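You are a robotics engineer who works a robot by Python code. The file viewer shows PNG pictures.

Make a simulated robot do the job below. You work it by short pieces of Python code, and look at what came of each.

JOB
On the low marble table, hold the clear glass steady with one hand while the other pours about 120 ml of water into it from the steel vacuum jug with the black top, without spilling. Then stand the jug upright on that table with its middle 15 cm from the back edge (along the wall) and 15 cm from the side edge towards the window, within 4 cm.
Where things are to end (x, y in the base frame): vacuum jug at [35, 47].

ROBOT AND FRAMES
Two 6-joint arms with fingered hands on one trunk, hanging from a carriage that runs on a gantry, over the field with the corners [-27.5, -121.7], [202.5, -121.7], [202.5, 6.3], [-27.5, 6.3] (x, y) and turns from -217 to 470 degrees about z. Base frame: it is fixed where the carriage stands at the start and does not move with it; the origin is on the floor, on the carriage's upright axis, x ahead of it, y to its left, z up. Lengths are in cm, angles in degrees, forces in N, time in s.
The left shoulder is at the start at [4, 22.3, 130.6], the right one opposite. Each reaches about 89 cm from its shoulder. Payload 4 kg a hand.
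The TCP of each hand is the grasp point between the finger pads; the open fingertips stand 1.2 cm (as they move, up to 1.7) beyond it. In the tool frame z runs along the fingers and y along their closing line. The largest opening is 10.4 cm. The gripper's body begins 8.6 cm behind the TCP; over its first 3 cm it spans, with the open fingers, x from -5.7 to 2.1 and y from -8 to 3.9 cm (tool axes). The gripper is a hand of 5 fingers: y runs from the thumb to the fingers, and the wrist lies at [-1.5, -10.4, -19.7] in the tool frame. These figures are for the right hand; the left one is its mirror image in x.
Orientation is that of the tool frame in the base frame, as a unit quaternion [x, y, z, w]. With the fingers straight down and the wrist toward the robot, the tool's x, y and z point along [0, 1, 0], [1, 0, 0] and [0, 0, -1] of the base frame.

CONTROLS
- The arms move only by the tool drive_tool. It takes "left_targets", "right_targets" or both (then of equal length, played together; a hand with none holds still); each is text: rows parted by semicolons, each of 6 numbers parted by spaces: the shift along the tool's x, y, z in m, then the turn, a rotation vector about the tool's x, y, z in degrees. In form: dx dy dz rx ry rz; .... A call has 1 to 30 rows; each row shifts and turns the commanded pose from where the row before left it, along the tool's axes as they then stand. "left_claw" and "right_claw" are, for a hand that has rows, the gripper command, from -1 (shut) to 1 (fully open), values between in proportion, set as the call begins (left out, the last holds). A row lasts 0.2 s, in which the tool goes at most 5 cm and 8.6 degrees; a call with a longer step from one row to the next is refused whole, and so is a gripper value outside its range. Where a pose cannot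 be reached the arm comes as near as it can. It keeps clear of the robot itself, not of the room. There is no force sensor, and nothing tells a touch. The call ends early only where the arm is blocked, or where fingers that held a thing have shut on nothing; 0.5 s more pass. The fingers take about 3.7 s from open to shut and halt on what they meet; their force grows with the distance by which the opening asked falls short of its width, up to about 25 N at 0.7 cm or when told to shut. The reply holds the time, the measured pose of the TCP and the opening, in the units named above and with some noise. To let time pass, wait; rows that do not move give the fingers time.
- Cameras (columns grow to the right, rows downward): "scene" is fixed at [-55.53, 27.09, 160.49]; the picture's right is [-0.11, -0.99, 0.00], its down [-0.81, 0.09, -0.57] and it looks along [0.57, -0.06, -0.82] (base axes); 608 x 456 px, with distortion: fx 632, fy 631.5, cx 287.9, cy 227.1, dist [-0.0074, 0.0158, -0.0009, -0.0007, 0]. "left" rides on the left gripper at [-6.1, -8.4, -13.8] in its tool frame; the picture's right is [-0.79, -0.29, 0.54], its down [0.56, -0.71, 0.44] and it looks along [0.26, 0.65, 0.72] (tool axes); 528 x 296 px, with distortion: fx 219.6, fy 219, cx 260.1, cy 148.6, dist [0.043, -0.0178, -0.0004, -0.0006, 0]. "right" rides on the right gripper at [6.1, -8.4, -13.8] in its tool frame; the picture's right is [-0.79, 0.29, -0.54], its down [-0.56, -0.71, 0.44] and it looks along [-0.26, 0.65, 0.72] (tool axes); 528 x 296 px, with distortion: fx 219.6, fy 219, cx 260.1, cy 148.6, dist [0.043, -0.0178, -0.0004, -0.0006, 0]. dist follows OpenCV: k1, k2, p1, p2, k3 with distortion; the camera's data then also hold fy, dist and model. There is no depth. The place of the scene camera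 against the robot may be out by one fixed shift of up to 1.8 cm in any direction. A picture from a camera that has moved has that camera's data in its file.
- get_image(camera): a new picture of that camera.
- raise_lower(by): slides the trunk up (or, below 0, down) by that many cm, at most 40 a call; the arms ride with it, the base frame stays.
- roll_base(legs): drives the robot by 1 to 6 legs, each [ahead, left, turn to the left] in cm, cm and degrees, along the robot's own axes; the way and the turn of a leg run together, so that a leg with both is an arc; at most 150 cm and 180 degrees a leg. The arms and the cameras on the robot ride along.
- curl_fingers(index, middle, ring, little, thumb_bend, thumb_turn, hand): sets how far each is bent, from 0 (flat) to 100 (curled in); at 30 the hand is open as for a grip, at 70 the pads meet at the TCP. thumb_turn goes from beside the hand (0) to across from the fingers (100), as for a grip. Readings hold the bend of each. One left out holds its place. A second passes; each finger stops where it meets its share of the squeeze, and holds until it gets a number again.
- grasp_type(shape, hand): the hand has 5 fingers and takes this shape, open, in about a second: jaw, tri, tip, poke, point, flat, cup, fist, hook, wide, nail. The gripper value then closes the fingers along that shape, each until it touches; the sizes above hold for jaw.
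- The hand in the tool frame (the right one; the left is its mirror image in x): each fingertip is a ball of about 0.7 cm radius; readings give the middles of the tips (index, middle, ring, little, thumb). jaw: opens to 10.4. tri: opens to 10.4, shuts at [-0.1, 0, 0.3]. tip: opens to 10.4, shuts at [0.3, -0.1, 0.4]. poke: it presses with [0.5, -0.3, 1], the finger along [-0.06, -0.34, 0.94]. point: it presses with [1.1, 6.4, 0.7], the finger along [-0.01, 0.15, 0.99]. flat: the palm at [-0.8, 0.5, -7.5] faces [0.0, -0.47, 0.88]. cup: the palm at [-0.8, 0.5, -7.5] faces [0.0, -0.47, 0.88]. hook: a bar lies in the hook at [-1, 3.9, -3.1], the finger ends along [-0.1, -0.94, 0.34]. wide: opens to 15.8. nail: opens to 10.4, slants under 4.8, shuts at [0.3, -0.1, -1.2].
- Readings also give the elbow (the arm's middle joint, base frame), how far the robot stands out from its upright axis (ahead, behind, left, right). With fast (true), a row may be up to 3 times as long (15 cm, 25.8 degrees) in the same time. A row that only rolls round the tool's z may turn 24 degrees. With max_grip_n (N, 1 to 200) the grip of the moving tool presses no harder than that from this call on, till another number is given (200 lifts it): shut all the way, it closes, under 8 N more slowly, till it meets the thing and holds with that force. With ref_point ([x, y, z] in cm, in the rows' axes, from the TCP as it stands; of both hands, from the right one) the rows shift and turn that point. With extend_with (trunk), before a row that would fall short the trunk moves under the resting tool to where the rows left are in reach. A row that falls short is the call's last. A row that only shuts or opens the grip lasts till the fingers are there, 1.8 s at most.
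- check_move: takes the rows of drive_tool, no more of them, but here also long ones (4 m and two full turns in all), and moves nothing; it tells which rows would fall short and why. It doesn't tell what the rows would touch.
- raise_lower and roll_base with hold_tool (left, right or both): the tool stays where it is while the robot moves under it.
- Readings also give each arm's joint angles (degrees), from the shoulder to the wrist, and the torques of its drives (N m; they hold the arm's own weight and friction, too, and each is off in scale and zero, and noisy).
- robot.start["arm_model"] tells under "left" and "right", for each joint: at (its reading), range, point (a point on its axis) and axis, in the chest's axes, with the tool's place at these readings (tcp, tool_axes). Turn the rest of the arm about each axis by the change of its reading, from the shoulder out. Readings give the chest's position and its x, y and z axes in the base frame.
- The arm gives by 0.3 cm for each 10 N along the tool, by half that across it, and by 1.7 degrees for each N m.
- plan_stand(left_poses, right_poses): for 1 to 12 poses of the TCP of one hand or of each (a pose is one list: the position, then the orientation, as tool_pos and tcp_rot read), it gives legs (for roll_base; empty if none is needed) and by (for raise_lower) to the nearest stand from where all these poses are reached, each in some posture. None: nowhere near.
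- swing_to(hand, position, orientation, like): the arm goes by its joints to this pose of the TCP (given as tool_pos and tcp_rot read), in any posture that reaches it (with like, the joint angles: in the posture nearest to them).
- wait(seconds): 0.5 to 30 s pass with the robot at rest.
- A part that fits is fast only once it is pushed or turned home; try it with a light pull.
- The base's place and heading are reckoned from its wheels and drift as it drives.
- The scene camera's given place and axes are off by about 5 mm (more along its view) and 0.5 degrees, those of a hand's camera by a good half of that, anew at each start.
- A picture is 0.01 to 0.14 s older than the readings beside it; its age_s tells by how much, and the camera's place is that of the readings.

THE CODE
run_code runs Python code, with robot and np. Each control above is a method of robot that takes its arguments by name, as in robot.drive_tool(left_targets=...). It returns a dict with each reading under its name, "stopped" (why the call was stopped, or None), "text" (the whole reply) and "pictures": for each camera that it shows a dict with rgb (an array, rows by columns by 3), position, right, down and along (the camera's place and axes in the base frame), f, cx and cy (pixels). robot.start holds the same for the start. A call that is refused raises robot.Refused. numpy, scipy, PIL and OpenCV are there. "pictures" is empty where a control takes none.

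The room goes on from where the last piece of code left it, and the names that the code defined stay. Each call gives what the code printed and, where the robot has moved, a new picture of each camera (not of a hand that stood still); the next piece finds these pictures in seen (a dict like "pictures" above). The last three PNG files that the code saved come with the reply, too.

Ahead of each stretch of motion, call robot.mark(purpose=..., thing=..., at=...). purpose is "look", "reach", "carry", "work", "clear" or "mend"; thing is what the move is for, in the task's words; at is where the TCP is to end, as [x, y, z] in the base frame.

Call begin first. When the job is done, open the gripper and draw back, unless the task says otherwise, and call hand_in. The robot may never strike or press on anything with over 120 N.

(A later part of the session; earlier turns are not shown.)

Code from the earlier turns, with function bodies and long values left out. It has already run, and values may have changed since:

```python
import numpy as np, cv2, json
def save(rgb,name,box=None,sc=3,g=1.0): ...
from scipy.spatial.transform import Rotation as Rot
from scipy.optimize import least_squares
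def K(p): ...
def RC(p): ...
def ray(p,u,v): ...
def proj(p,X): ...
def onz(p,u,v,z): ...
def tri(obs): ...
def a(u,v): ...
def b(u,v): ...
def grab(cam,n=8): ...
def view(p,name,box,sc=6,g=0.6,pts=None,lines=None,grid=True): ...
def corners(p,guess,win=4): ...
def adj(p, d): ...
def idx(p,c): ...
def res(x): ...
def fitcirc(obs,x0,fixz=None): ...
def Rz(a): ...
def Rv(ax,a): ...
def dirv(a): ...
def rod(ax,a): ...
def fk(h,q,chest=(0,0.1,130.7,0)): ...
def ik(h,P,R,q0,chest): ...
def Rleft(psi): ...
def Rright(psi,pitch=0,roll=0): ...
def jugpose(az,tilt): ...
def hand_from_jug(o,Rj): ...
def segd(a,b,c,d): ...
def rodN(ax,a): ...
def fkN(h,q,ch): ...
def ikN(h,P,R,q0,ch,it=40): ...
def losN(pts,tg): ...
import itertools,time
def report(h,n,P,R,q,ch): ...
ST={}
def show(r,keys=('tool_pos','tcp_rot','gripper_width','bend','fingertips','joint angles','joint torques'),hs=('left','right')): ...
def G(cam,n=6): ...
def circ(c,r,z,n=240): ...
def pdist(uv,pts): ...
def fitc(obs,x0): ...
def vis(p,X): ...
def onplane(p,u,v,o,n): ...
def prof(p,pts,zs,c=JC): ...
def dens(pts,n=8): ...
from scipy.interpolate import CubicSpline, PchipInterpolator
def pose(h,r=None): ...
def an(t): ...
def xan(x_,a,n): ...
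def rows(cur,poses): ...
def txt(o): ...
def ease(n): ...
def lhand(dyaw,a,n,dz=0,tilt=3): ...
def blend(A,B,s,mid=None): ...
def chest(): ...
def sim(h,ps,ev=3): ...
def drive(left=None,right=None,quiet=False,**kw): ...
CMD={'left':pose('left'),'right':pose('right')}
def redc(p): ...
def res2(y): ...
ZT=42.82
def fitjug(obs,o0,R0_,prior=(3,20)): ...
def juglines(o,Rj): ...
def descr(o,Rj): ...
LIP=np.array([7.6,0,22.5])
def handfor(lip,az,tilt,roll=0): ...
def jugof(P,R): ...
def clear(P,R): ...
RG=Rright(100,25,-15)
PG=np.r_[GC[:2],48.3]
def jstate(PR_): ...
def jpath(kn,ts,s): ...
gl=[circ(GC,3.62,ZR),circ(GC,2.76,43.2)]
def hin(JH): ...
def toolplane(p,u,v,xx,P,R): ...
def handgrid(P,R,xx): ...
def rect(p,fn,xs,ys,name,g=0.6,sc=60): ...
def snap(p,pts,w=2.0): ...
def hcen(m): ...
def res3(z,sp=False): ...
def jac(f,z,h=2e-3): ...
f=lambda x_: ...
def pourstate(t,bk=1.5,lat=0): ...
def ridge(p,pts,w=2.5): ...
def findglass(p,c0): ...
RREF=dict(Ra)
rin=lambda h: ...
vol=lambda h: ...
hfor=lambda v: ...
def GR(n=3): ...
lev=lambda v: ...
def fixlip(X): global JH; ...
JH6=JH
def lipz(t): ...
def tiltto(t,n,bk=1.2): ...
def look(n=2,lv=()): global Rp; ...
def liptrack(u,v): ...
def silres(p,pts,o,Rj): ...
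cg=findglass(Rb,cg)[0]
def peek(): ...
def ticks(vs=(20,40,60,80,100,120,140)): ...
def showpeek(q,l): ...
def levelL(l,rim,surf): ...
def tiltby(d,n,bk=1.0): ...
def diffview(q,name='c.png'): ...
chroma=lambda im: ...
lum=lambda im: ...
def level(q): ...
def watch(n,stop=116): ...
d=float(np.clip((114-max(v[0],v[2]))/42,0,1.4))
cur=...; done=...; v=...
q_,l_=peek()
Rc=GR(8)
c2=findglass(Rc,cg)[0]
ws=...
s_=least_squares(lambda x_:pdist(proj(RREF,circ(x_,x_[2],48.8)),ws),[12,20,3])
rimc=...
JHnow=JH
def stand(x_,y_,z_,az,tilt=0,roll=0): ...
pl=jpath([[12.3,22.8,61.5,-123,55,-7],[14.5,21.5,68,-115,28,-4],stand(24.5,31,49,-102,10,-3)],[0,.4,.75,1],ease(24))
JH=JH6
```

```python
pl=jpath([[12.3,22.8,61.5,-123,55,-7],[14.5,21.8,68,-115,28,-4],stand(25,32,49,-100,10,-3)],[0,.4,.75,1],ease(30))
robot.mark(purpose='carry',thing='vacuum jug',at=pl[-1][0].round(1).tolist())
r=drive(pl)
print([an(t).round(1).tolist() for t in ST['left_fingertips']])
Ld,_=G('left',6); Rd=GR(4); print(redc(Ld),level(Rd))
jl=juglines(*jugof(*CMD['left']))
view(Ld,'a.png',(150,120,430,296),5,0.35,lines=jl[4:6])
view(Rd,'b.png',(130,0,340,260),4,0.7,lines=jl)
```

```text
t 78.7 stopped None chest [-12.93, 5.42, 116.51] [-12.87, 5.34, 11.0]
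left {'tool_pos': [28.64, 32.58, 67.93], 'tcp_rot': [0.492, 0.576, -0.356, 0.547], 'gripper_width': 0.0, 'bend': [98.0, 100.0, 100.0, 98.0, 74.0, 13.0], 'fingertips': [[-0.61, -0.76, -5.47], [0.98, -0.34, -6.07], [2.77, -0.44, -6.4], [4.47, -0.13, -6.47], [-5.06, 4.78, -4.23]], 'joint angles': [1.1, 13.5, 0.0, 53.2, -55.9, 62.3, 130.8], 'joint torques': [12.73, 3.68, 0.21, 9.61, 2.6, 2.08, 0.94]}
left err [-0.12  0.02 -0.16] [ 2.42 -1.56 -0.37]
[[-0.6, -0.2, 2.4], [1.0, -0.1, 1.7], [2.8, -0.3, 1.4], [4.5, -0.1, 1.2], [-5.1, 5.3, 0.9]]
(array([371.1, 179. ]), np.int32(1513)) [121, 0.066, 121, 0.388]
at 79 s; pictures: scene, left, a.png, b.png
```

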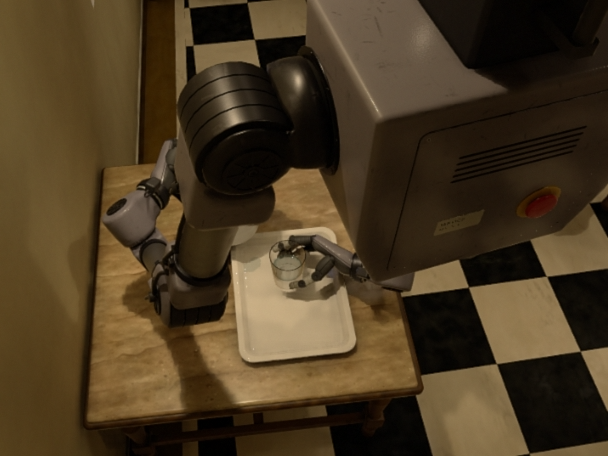

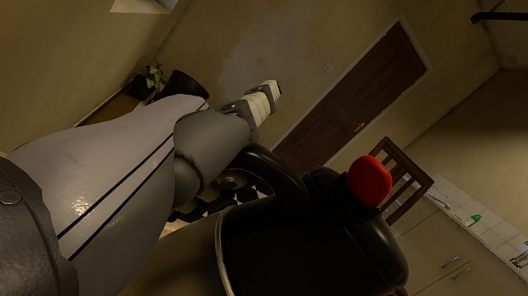

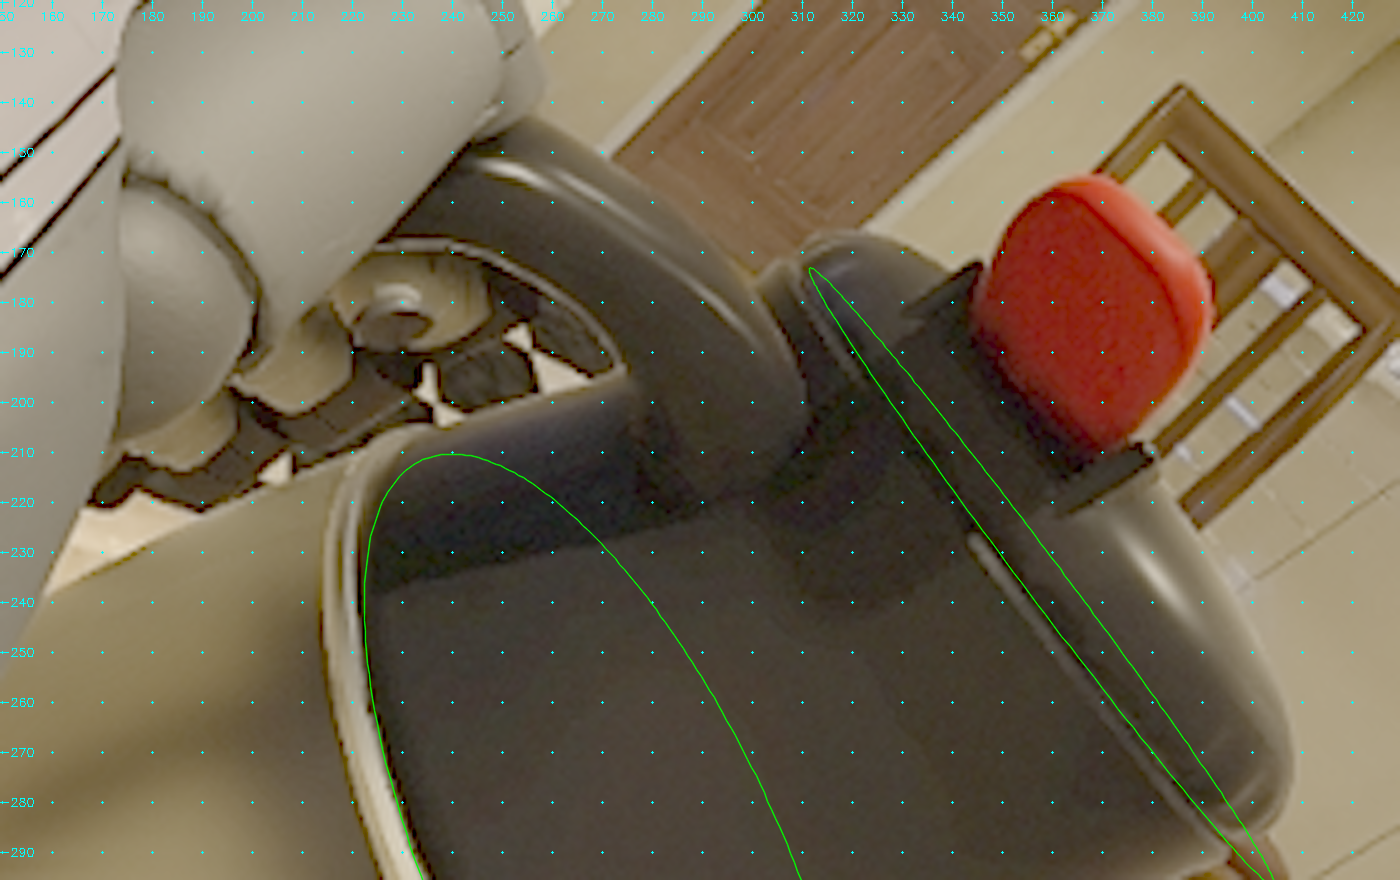

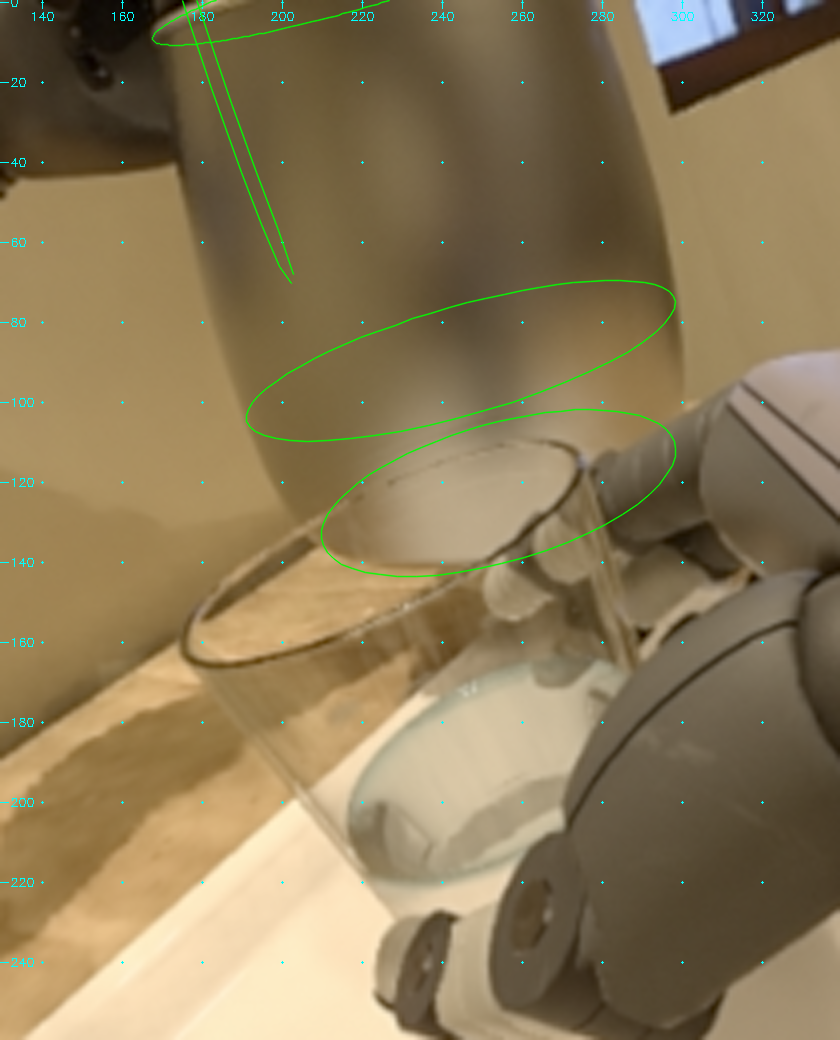

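```python
obsd=[(Ld,'ring',[(231,207.5),(225,215),(222,227),(221.5,242),(224,260),(229,278),(235.5,294)]),(Ld,'seam',[(308,171),(313,181),(323,196),(344,226),(357,244),(372,263),(385,278),(396,289.5)]),(Ld,'red',np.array([368.3,183.5])),
(Ld,'sil',[(161,237),(180,226.5),(212,212.5),(245,202.5),(260,198.5),(273,194.5)]),(Rd,'ring',[(169,7),(176,2.5)]),(Rd,'sil',[(172,30),(178,60),(188,95),(200,123),(213,138),(235,141.5),(280,8),(290,35),(297,65),(300.5,90)])]
P,R=pose('left'); od,Rjd=fitjug(obsd,*jugof(P,R)); descr(od,Rjd); JHm=(R.T@(od-P),R.T@Rjd); hin(JHm)
JCAM=(RC(Ld)@(od-Ld['position']),RC(Ld)@Rjd)
P,R=CMD['left']; JH=(R.T@(od-P),R.T@Rjd)
TG=np.array([34.8,46.7])
def ostate(PR_):
    o,Rj=jugof(*PR_); e=Rot.from_matrix(Rj).as_euler('ZXY',degrees=True); return np.r_[o,e[0],e[2],e[1]]
def opath(kn,ts,s):
    f=PchipInterpolator(ts,np.array([ostate(CMD['left'])]+list(kn),float)); return [handfor(stand(*v)[:3],*v[3:]) for v in f(s)]
pl=opath([[31,37.5,48.3,-55,4,-1],[*TG,ZT+2.2,-12,0,0]],[0,.5,1],ease(28))
sim('left',pl,4); print([tuple(map(float,clear(*p))) for p in pl[::3]])
PRb=(PG-12*RG[:,2]+[0,0,5],Rright(100,25,-5))
pr=[CMD['right']]*9+blend(CMD['right'],PRb,ease(19),mid=PG-7*RG[:,2])
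sim('right',pr,7)
print(robot.check_move(left_targets=txt(rows(CMD['left'],pl)),right_targets=txt(rows(CMD['right'],pr)))['text'])
print(findglass(Rd,cg),ST['right_fingertips'])
```

```text
[0.9, 1.2, 1.0, 1.1, 3.3, 1.5]
jug o [25.32 32.44 48.89] az,roll,tilt [-96.9  -3.1  11.4] lip [24.99 20.5  69.42] lowest 47.52
handle in hand [[-2.7, 0.9, 4.4], [-2.0, 0.7, 2.1], [-1.0, 0.5, 1.2], [0.3, 0.3, 0.7], [2.0, 0.1, 0.4], [4.1, -0.2, 0.2], [6.7, -0.5, 0.2], [10.3, -0.9, 0.2]]
3 [29. 34. 68.] [  0.  13.   0.  54. -52.  59. 132.] e [0.] m [36.] elb [-12.  36.  83.] fe [10. 45. 63.] wr [13. 48. 68.] los [10.]
7 [31. 36. 68.] [ -2.  11.   0.  57. -41.  50. 126.] e [0.] m [34.] elb [-13.  35.  83.] fe [10. 43. 63.] wr [11. 47. 67.] los [9.]
11 [31. 40. 68.] [ -5.   7.   0.  61. -21.  40. 111.] e [0.] m [30.] elb [-14.  32.  82.] fe [ 9. 39. 63.] wr [10. 45. 65.] los [8.]
15 [31. 43. 67.] [-6.  3.  0. 67.  8. 33. 84.] e [0.] m [26.] elb [-14.  30.  82.] fe [11. 35. 64.] wr [ 9. 41. 64.] los [6.]
19 [31. 47. 66.] [-3.  0.  0. 67. 35. 38. 59.] e [0.] m [23.] elb [-12.  28.  82.] fe [13. 33. 65.] wr [11. 38. 62.] los [5.]
23 [31. 49. 64.] [ 1. -1.  0. 60. 47. 47. 49.] e [0.] m [22.] elb [-9. 28. 82.] fe [16. 33. 65.] wr [13. 36. 61.] los [5.]
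27 [31. 50. 64.] [ 4. -2.  0. 56. 51. 52. 47.] e [0.] m [21.] elb [-8. 28. 82.] fe [17. 33. 64.] wr [14. 36. 60.] los [6.]
max step 0.0093 4.6
[(47.5, 6.4), (47.6, 7.2), (47.8, 8.9), (47.9, 11.1), (47.9, 13.7), (47.6, 16.3), (46.9, 19.0), (46.0, 21.4), (45.3, 23.1), (45.0, 23.8)]
6 [12. 20. 48.] [ -1.  -9.   0.  36. 112. -53. -89.] e [0.] m [14.] elb [ -3. -10.  82.] fe [11. -3. 56.] wr [ 6. -1. 53.] los [22.]
13 [12. 18. 49.] [ -8.  -8.   0.  52. 105. -51. -76.] e [0.] m [15.] elb [ -8. -11.  82.] fe [11. -4. 58.] wr [ 6. -3. 54.] los [24.]
20 [13. 12. 54.] [-21.  -6.   0.  81.  90. -48. -49.] e [0.] m [17.] elb [-15. -14.  84.] fe [10. -8. 65.] wr [ 6. -8. 60.] los [29.]
27 [14.  9. 58.] [-27.  -4.   0.  95.  82. -48. -34.] e [0.] m [19.] elb [-18. -16.  85.] fe [  9. -10.  70.] wr [  7. -11.  65.] los [32.]
max step 0.0117 0.8
every row is in reach
left fingertips at the last pose, as now bent (base frame): [[25.9, 48.1, 63.9], [25.3, 48.4, 62.3], [25.2, 48.5, 60.6], [25.1, 48.9, 58.9], [25.7, 53.4, 68.7]]
right fingertips at the last pose, as now bent (base frame): [[18.0, 11.3, 59.4], [17.1, 10.1, 57.5], [17.7, 9.1, 56.0], [18.1, 7.1, 54.5], [10.0, 8.9, 57.9]]
(array([12.09811882, 20.06846265, 53.44819598]), 34, np.float64(0.38)) [[0.96, 4.83, 0.51], [-1.08, 3.49, 0.4], [-2.93, 3.69, 0.1], [-5.07, 3.6, -1.17], [-0.03, -3.5, 0.33]]
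at 79 s; pictures: scene
```

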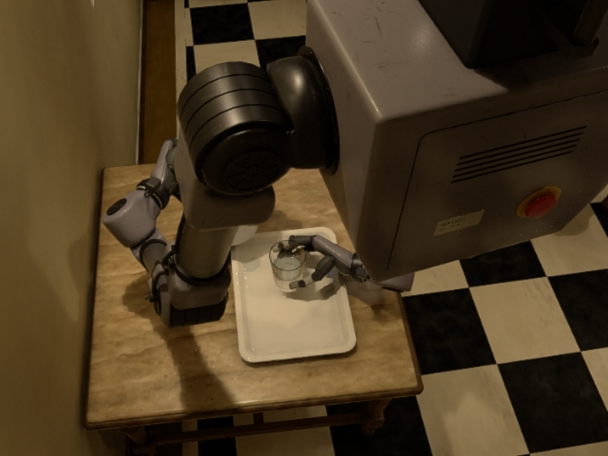

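```python
robot.mark(purpose='carry',thing='vacuum jug',at=pl[-1][0].round(1).tolist())
r=drive(pl,pr,right_claw=1)
Le,_=G('left',6); Re,_=G('right',6); Se,_=G('scene',4); print(redc(Le))
oe=Le['position']+RC(Le).T@JCAM[0]; Rje=RC(Le).T@JCAM[1]; descr(oe,Rje)
jl=juglines(oe,Rje)
view(Le,'a.png',(150,120,430,296),5,0.35,lines=jl[4:6])
view(Re,'b.png',(100,30,270,180),6,0.6,lines=jl[2:])
view(Se,'c.png',(100,70,220,230),6,0.6,lines=jl[2:])
```

```text
t 84.9 stopped None chest [-12.96, 5.39, 116.51] [-12.87, 5.34, 11.0]
left {'tool_pos': [31.08, 49.94, 63.65], 'tcp_rot': [-0.04, 0.675, 0.101, 0.73], 'gripper_width': 0.0, 'bend': [98.0, 100.0, 100.0, 98.0, 74.0, 13.0], 'fingertips': [[-0.59, -0.75, -5.34], [0.98, -0.34, -6.07], [2.77, -0.44, -6.4], [4.47, -0.13, -6.47], [-5.04, 4.88, -4.26]], 'joint angles': [4.6, -1.4, 0.0, 54.5, 49.3, 52.6, 47.2], 'joint torques': [14.2, 2.25, 0.24, 11.11, -2.51, 2.66, 1.07]}
right {'tool_pos': [13.53, 9.33, 58.44], 'tcp_rot': [0.512, 0.669, 0.364, -0.397], 'gripper_width': 9.56, 'bend': [31.0, 30.0, 30.0, 32.0, 34.0, 98.0], 'fingertips': [[1.12, 5.87, 0.28], [-0.96, 5.9, 0.41], [-3.09, 5.9, 0.1], [-5.52, 5.44, -1.81], [-0.02, -5.9, 0.1]], 'joint angles': [-27.2, -4.6, 0.0, 95.2, 82.8, -48.0, -34.4], 'joint torques': [0.06, -2.78, -0.16, 6.87, 0.67, -0.2, -0.03]}
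left err [ 0.04  0.02 -0.23] [ 0.94  0.31 -0.31]
right err [-0.07  0.03  0.07] [ 0.2  -0.05  0.09]
(array([371.1, 180.3]), np.int32(1448))
jug o [35.6  46.45 45.34] az,roll,tilt [-12.3  -0.7  -2.2] lip [42.21 45.28 68.12] lowest 45.07
at 87 s; pictures: scene, right, left, a.png, b.png, c.png
```

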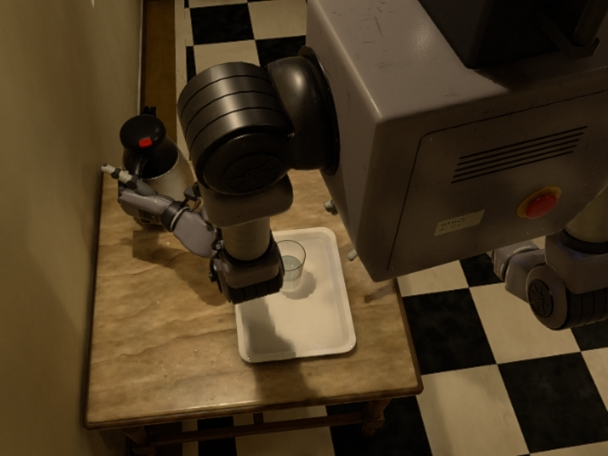

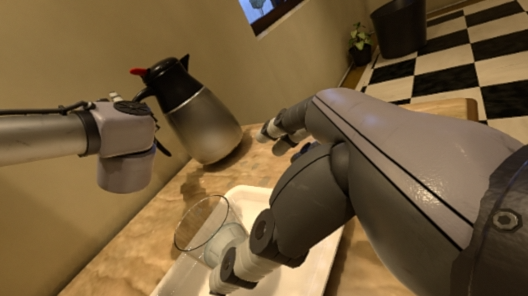

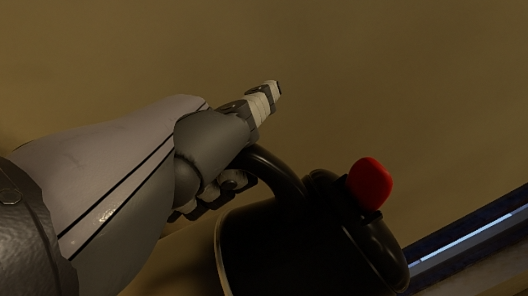

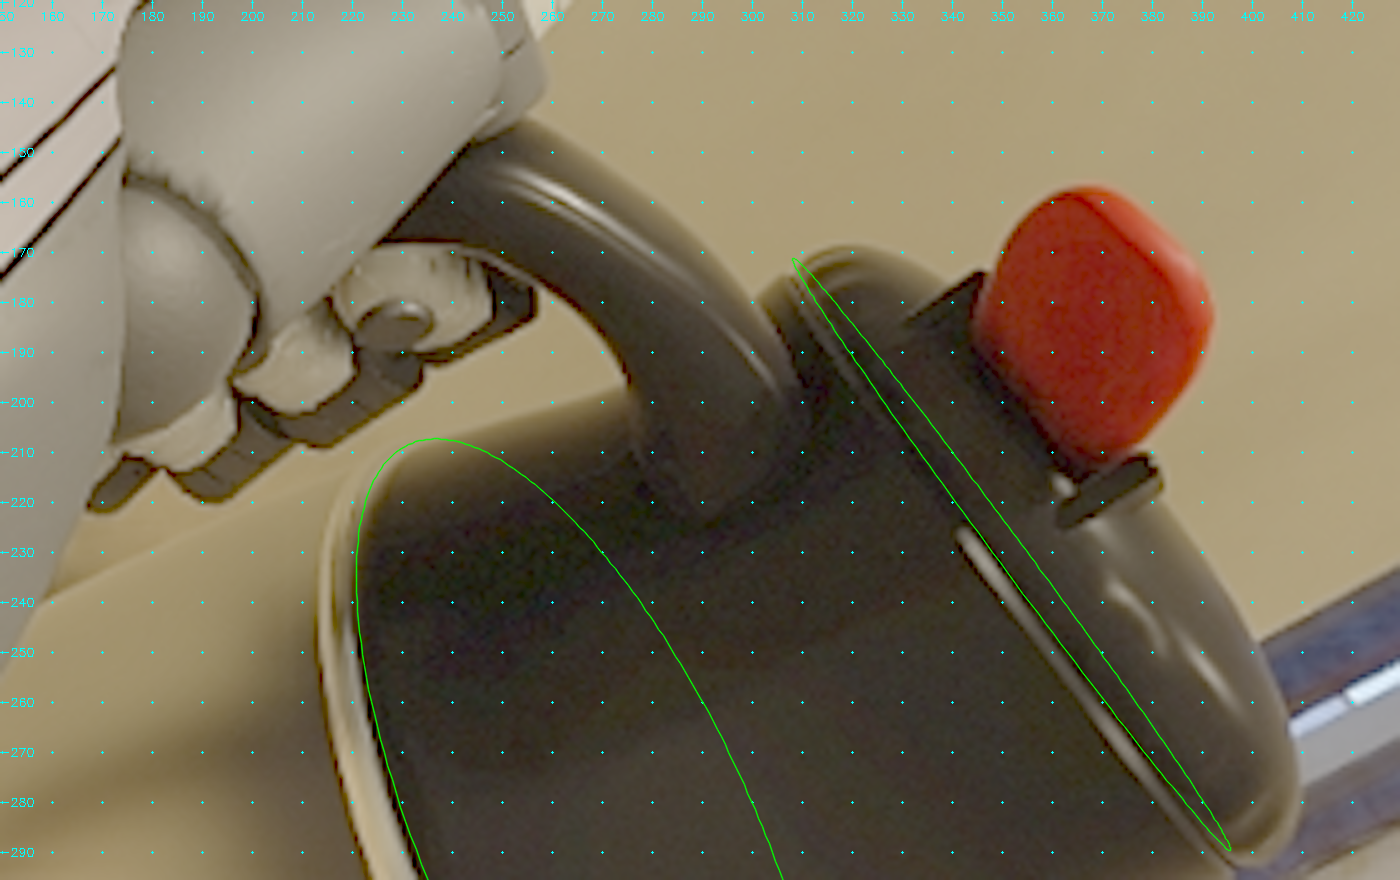

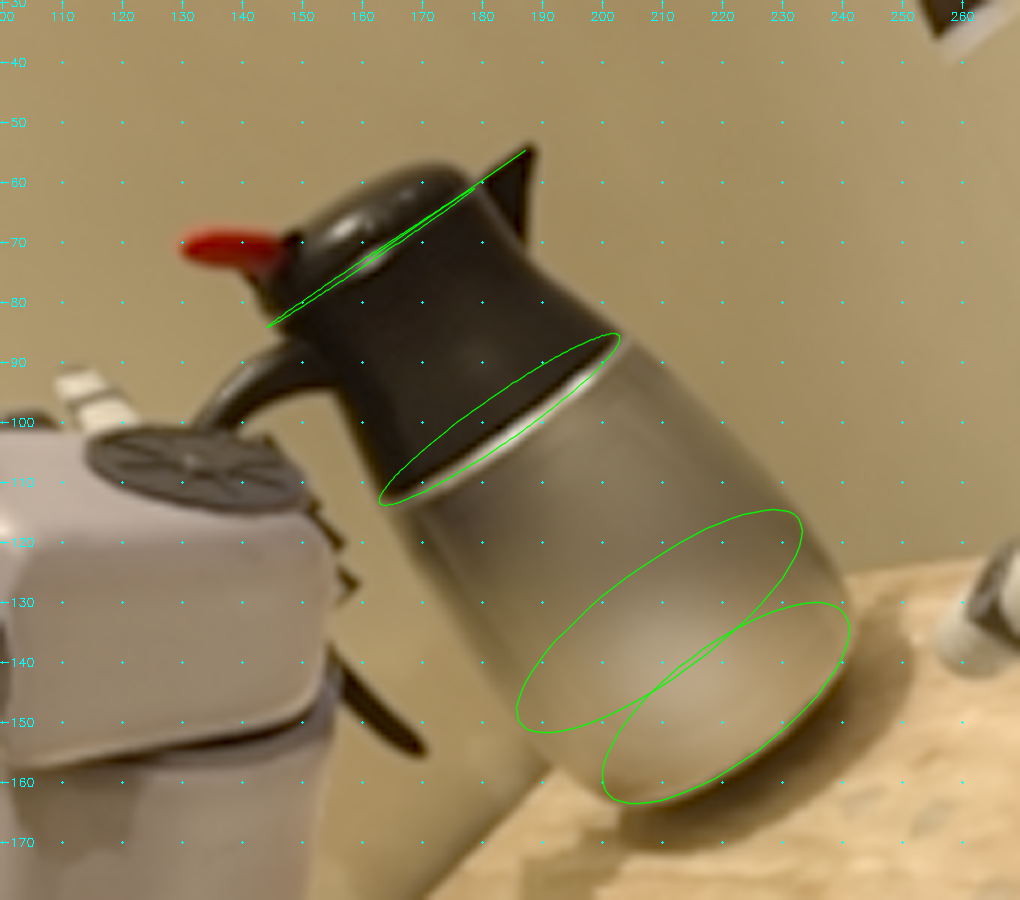

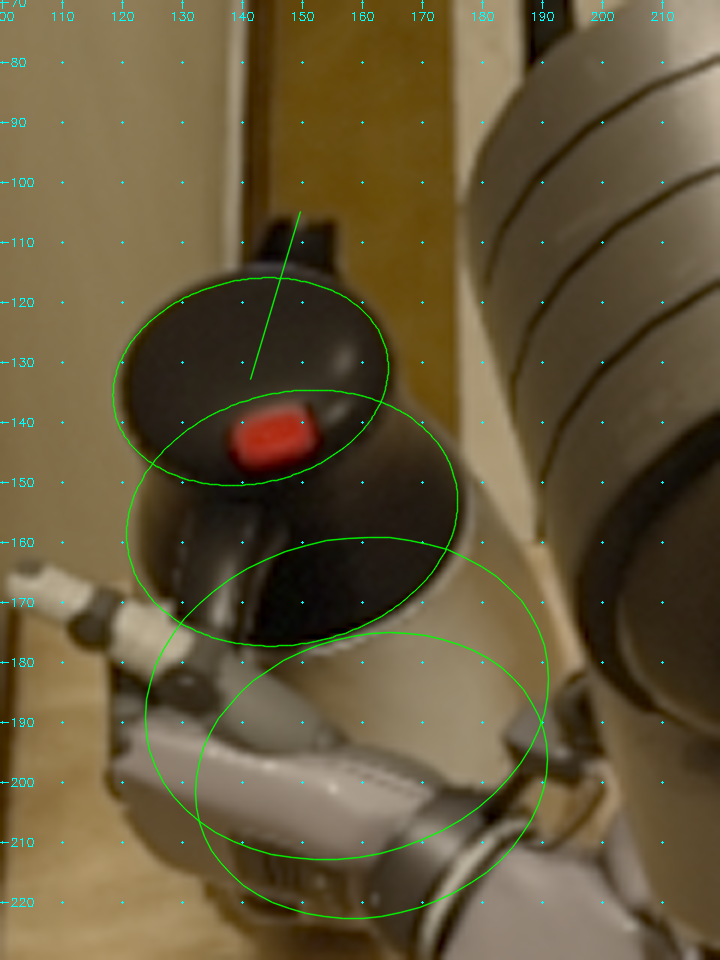

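```python
Rje=Rje@Rv([0,1,0],.4); oe=oe+[-.1,-.05,-.1]
P,R=CMD['left']; JH=(R.T@(oe-P),R.T@Rje)
pl=opath([[35.0,46.7,ZT-0.4,-12.3,0,0]],[0,1],ease(9))
robot.mark(purpose='carry',thing='vacuum jug',at=pl[-1][0].round(1).tolist())
r=drive(pl)
Lf,_=G('left',3); Rf,_=G('right',4); print(redc(Lf))
view(Rf,'b.png',(100,40,270,190),6,0.6,lines=juglines(np.array([35,46.7,ZT]),jugpose(-12.3,0))[2:])
```

```text
t 88.7 stopped None chest [-12.95, 5.42, 116.53] [-12.88, 5.33, 11.0]
left {'tool_pos': [31.34, 50.07, 61.61], 'tcp_rot': [-0.04, 0.685, 0.102, 0.72], 'gripper_width': 0.0, 'bend': [98.0, 100.0, 100.0, 98.0, 74.0, 13.0], 'fingertips': [[-0.64, -0.71, -5.47], [0.98, -0.34, -6.07], [2.77, -0.44, -6.4], [4.47, -0.13, -6.47], [-5.06, 4.79, -4.14]], 'joint angles': [9.3, -1.6, 0.0, 43.1, 46.7, 56.1, 51.5], 'joint torques': [10.14, 0.54, 0.18, 5.2, -0.45, 0.16, 0.64]}
left err [0.26 0.2  0.36] [-0.2   0.27 -0.18]
(array([374.4, 177.7]), np.int32(1454))
at 89 s; pictures: scene, left, b.png
```

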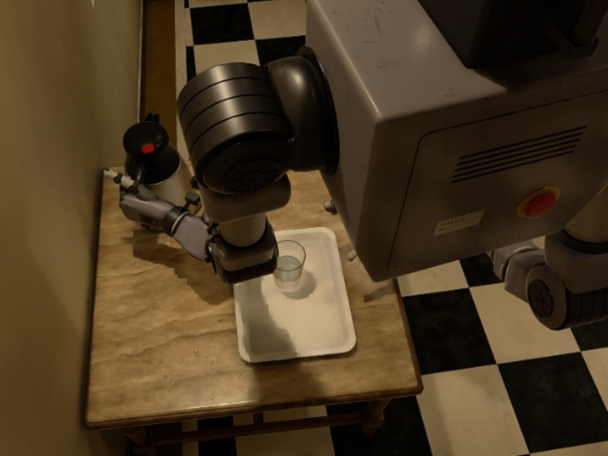

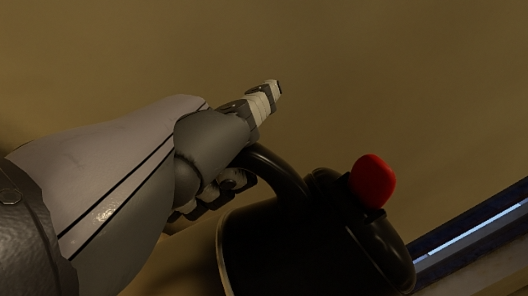

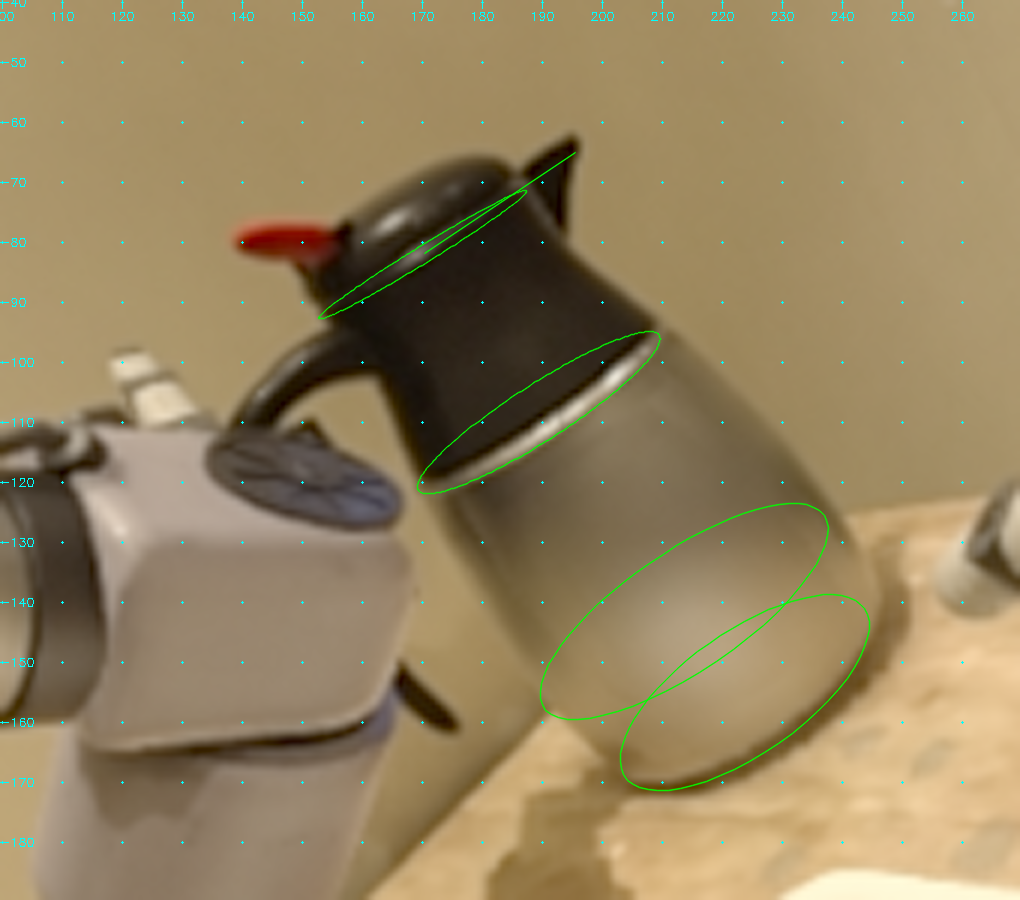

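```python
P,R=CMD['left']; nb=-dirv(-12.3); ab=dirv(77.7)
END=(P+13*nb-4*ab+[0,0,11],Rleft(8))
robot.mark(purpose='clear',thing='vacuum jug',at=END[0].round(1).tolist())
r=drive([CMD['left']]*2,left_claw=1)
tips=np.array([an(t) for t in r['left_fingertips']]); print(tips.round(1))
if tips[:3,1].min()>4 and tips[3,1]>2.6:
    pl=blend(CMD['left'],END,ease(14),mid=P+8*nb+0.3*ab+[0,0,1]); sim('left',pl,5)
    r=drive(pl)
Rh,_=G('right',6); Sh,_=G('scene',8)
jl=juglines(np.array([35,47,ZT]),jugpose(-12.3,0))[2:]
view(Rh,'b.png',(100,40,300,296),4,0.7,lines=jl+gl)
view(Sh,'c.png',(90,95,380,380),4,0.7,lines=jl)
```

```text
t 90.8 stopped None chest [-12.88, 5.44, 116.43] [-12.87, 5.34, 11.0]
left {'tool_pos': [31.18, 50.09, 61.25], 'tcp_rot': [-0.037, 0.684, 0.103, 0.721], 'gripper_width': 4.0, 'bend': [60.0, 53.0, 58.0, 68.0, 78.0, 14.0], 'fingertips': [[-0.94, 3.29, -1.65], [1.0, 3.72, -1.02], [2.85, 3.15, -1.6], [4.78, 2.06, -3.04], [-4.93, 4.84, -4.24]], 'joint angles': [10.5, -1.6, 0.0, 39.7, 45.3, 57.9, 53.5], 'joint torques': [10.52, -0.29, 0.2, 5.06, -1.44, 0.78, -0.03]}
left err [0.1  0.22 0.  ] [ 0.15  0.15 -0.34]
[[-0.9  5.2  3.8]
 [ 1.   5.9  4.2]
 [ 2.8  5.1  4. ]
 [ 4.8  3.5  3.2]
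 [-4.9  5.4  0.8]]
4 [27. 51. 63.] [-3.  0.  0. 63. 52. 49. 46.] e [0.] m [23.] elb [-12.  29.  82.] fe [13. 34. 64.] wr [ 9. 37. 60.] los [5.]
9 [20. 50. 69.] [-23.   5.   0.  97.  72.  39.  27.] e [0.] m [28.] elb [-24.  29.  84.] fe [ 4. 34. 72.] wr [ 2. 36. 67.] los [5.]
13 [18. 49. 72.] [-31.   7.   0. 110.  82.  38.  18.] e [0.] m [30.] elb [-29.  30.  86.] fe [ 1. 34. 77.] wr [-1. 36. 71.] los [5.]
max step 0.0195 0.8
t 94.8 stopped None chest [-12.85, 5.41, 116.43] [-12.87, 5.34, 11.0]
left {'tool_pos': [17.44, 48.91, 72.24], 'tcp_rot': [-0.046, 0.704, 0.05, 0.706], 'gripper_width': 4.0, 'bend': [60.0, 53.0, 58.0, 68.0, 78.0, 13.0], 'fingertips': [[-0.94, 3.29, -1.65], [1.0, 3.72, -1.02], [2.85, 3.15, -1.6], [4.78, 2.06, -3.04], [-4.93, 4.84, -4.24]], 'joint angles': [-30.5, 7.3, 0.0, 109.3, 81.0, 37.8, 18.9], 'joint torques': [0.27, 2.03, 0.22, 6.99, -1.19, 0.31, -0.05]}
left err [-0.09  0.18 -0.01] [ 0.33 -0.14 -0.21]
at 96 s; pictures: scene, left, b.png, c.png
```

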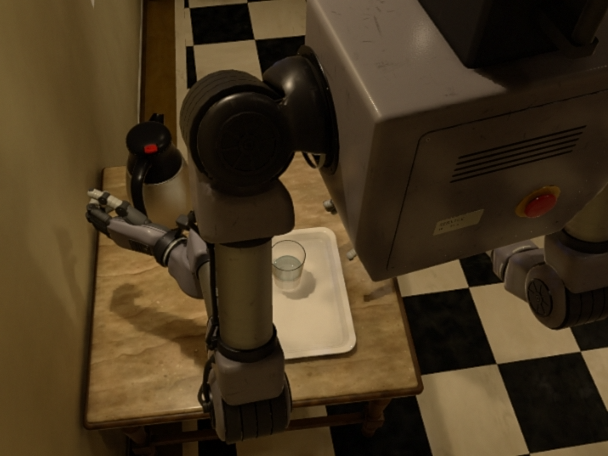

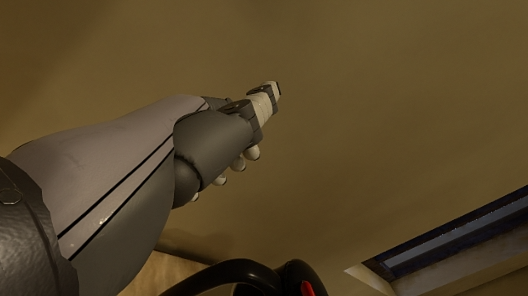

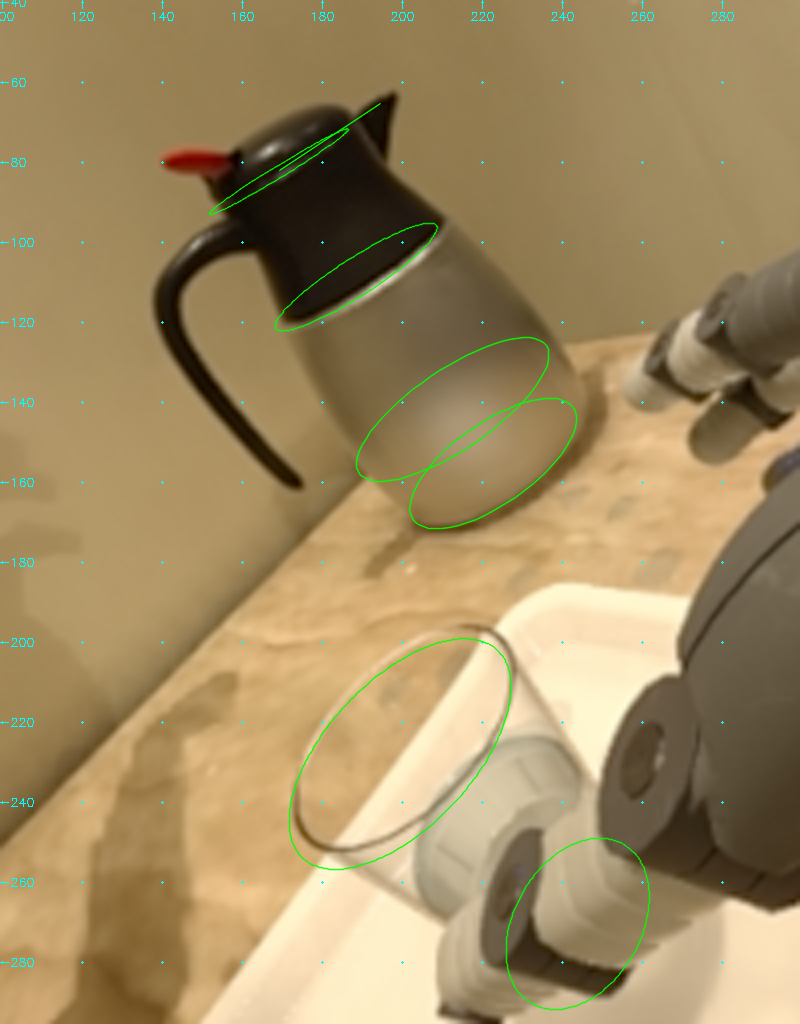

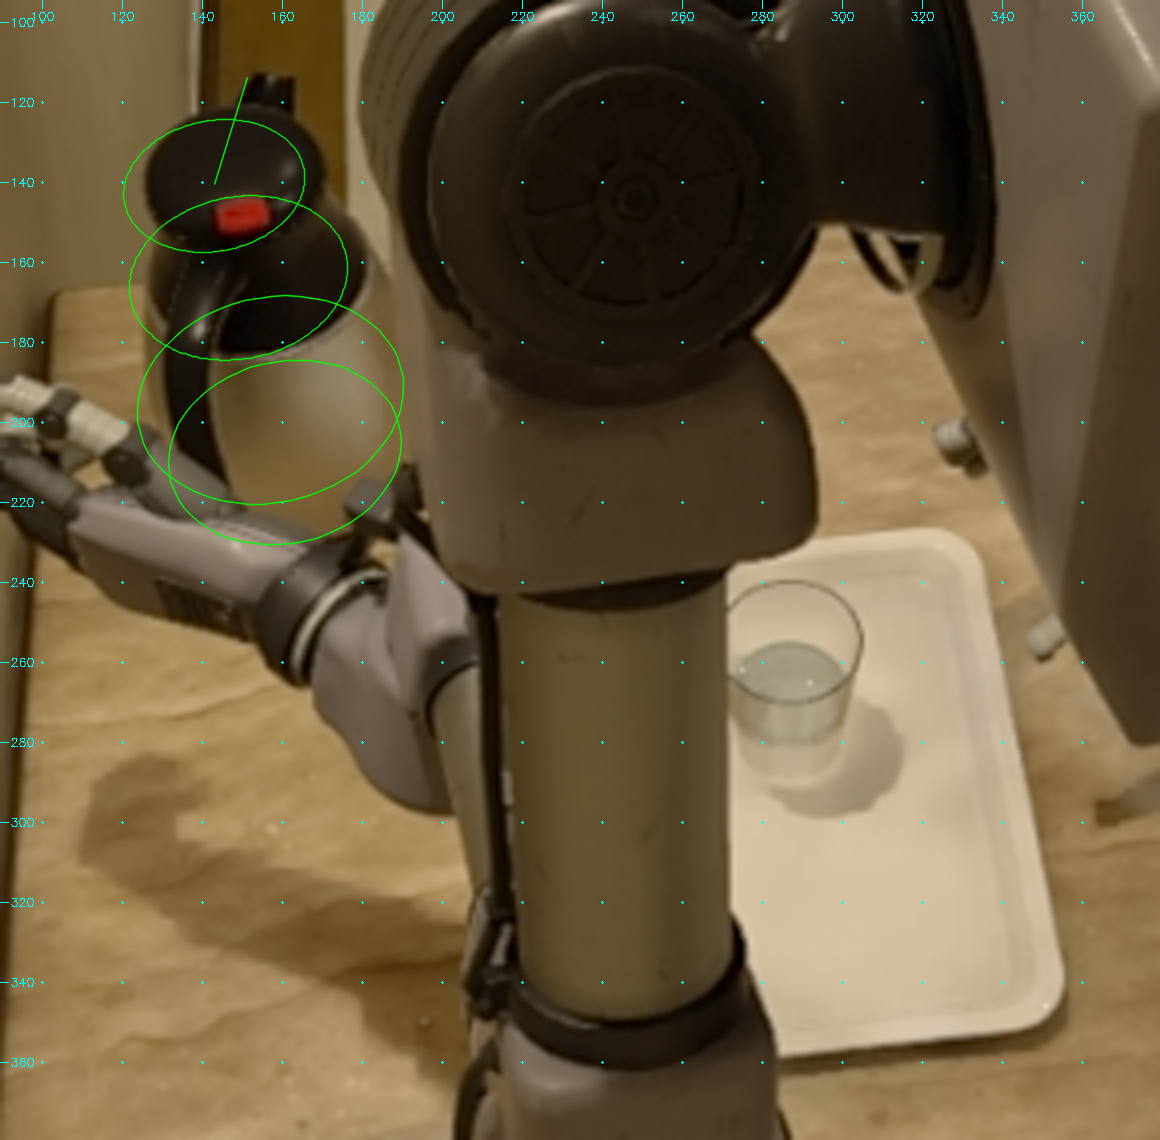

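```python
oh,Rjh=fitjug([(Sh,'ring',[(146,182.5),(156,182),(168,178),(177,170),(181,160),(127,165)]),(Sh,'red',np.array([150,148.3])),(Sh,'lip',np.array([157.5,113.5])),(Rh,'ring',[(171,119),(180,118),(192,111),(203,102),(210,95)]),(Rh,'red',np.array([148.5,80])),(Rh,'lip',np.array([198,63.5])),(Rh,'sil',[(180,143),(192,162),(211,171.5),(232,163),(246,143),(236,122),(222,105)])],np.array([35.3,46.2,ZT]),jugpose(-13,0)); descr(oh,Rjh)
print(findglass(Rh,np.array([12.1,20.2,53.45])))
```

```text
[0.8, 0.8, 0.4, 1.3, 0.9, 0.4, 1.1]
jug o [34.72 45.8  42.99] az,roll,tilt [-15.7  -1.1   0.8] lip [42.45 44.09 65.38] lowest 42.83
(array([12.1604902 , 20.38155971, 53.35343741]), 42, np.float64(0.13))
at 96 s; pictures: none, as the robot has not moved
```

Request:
hand_in()

```text
Handed in.
```

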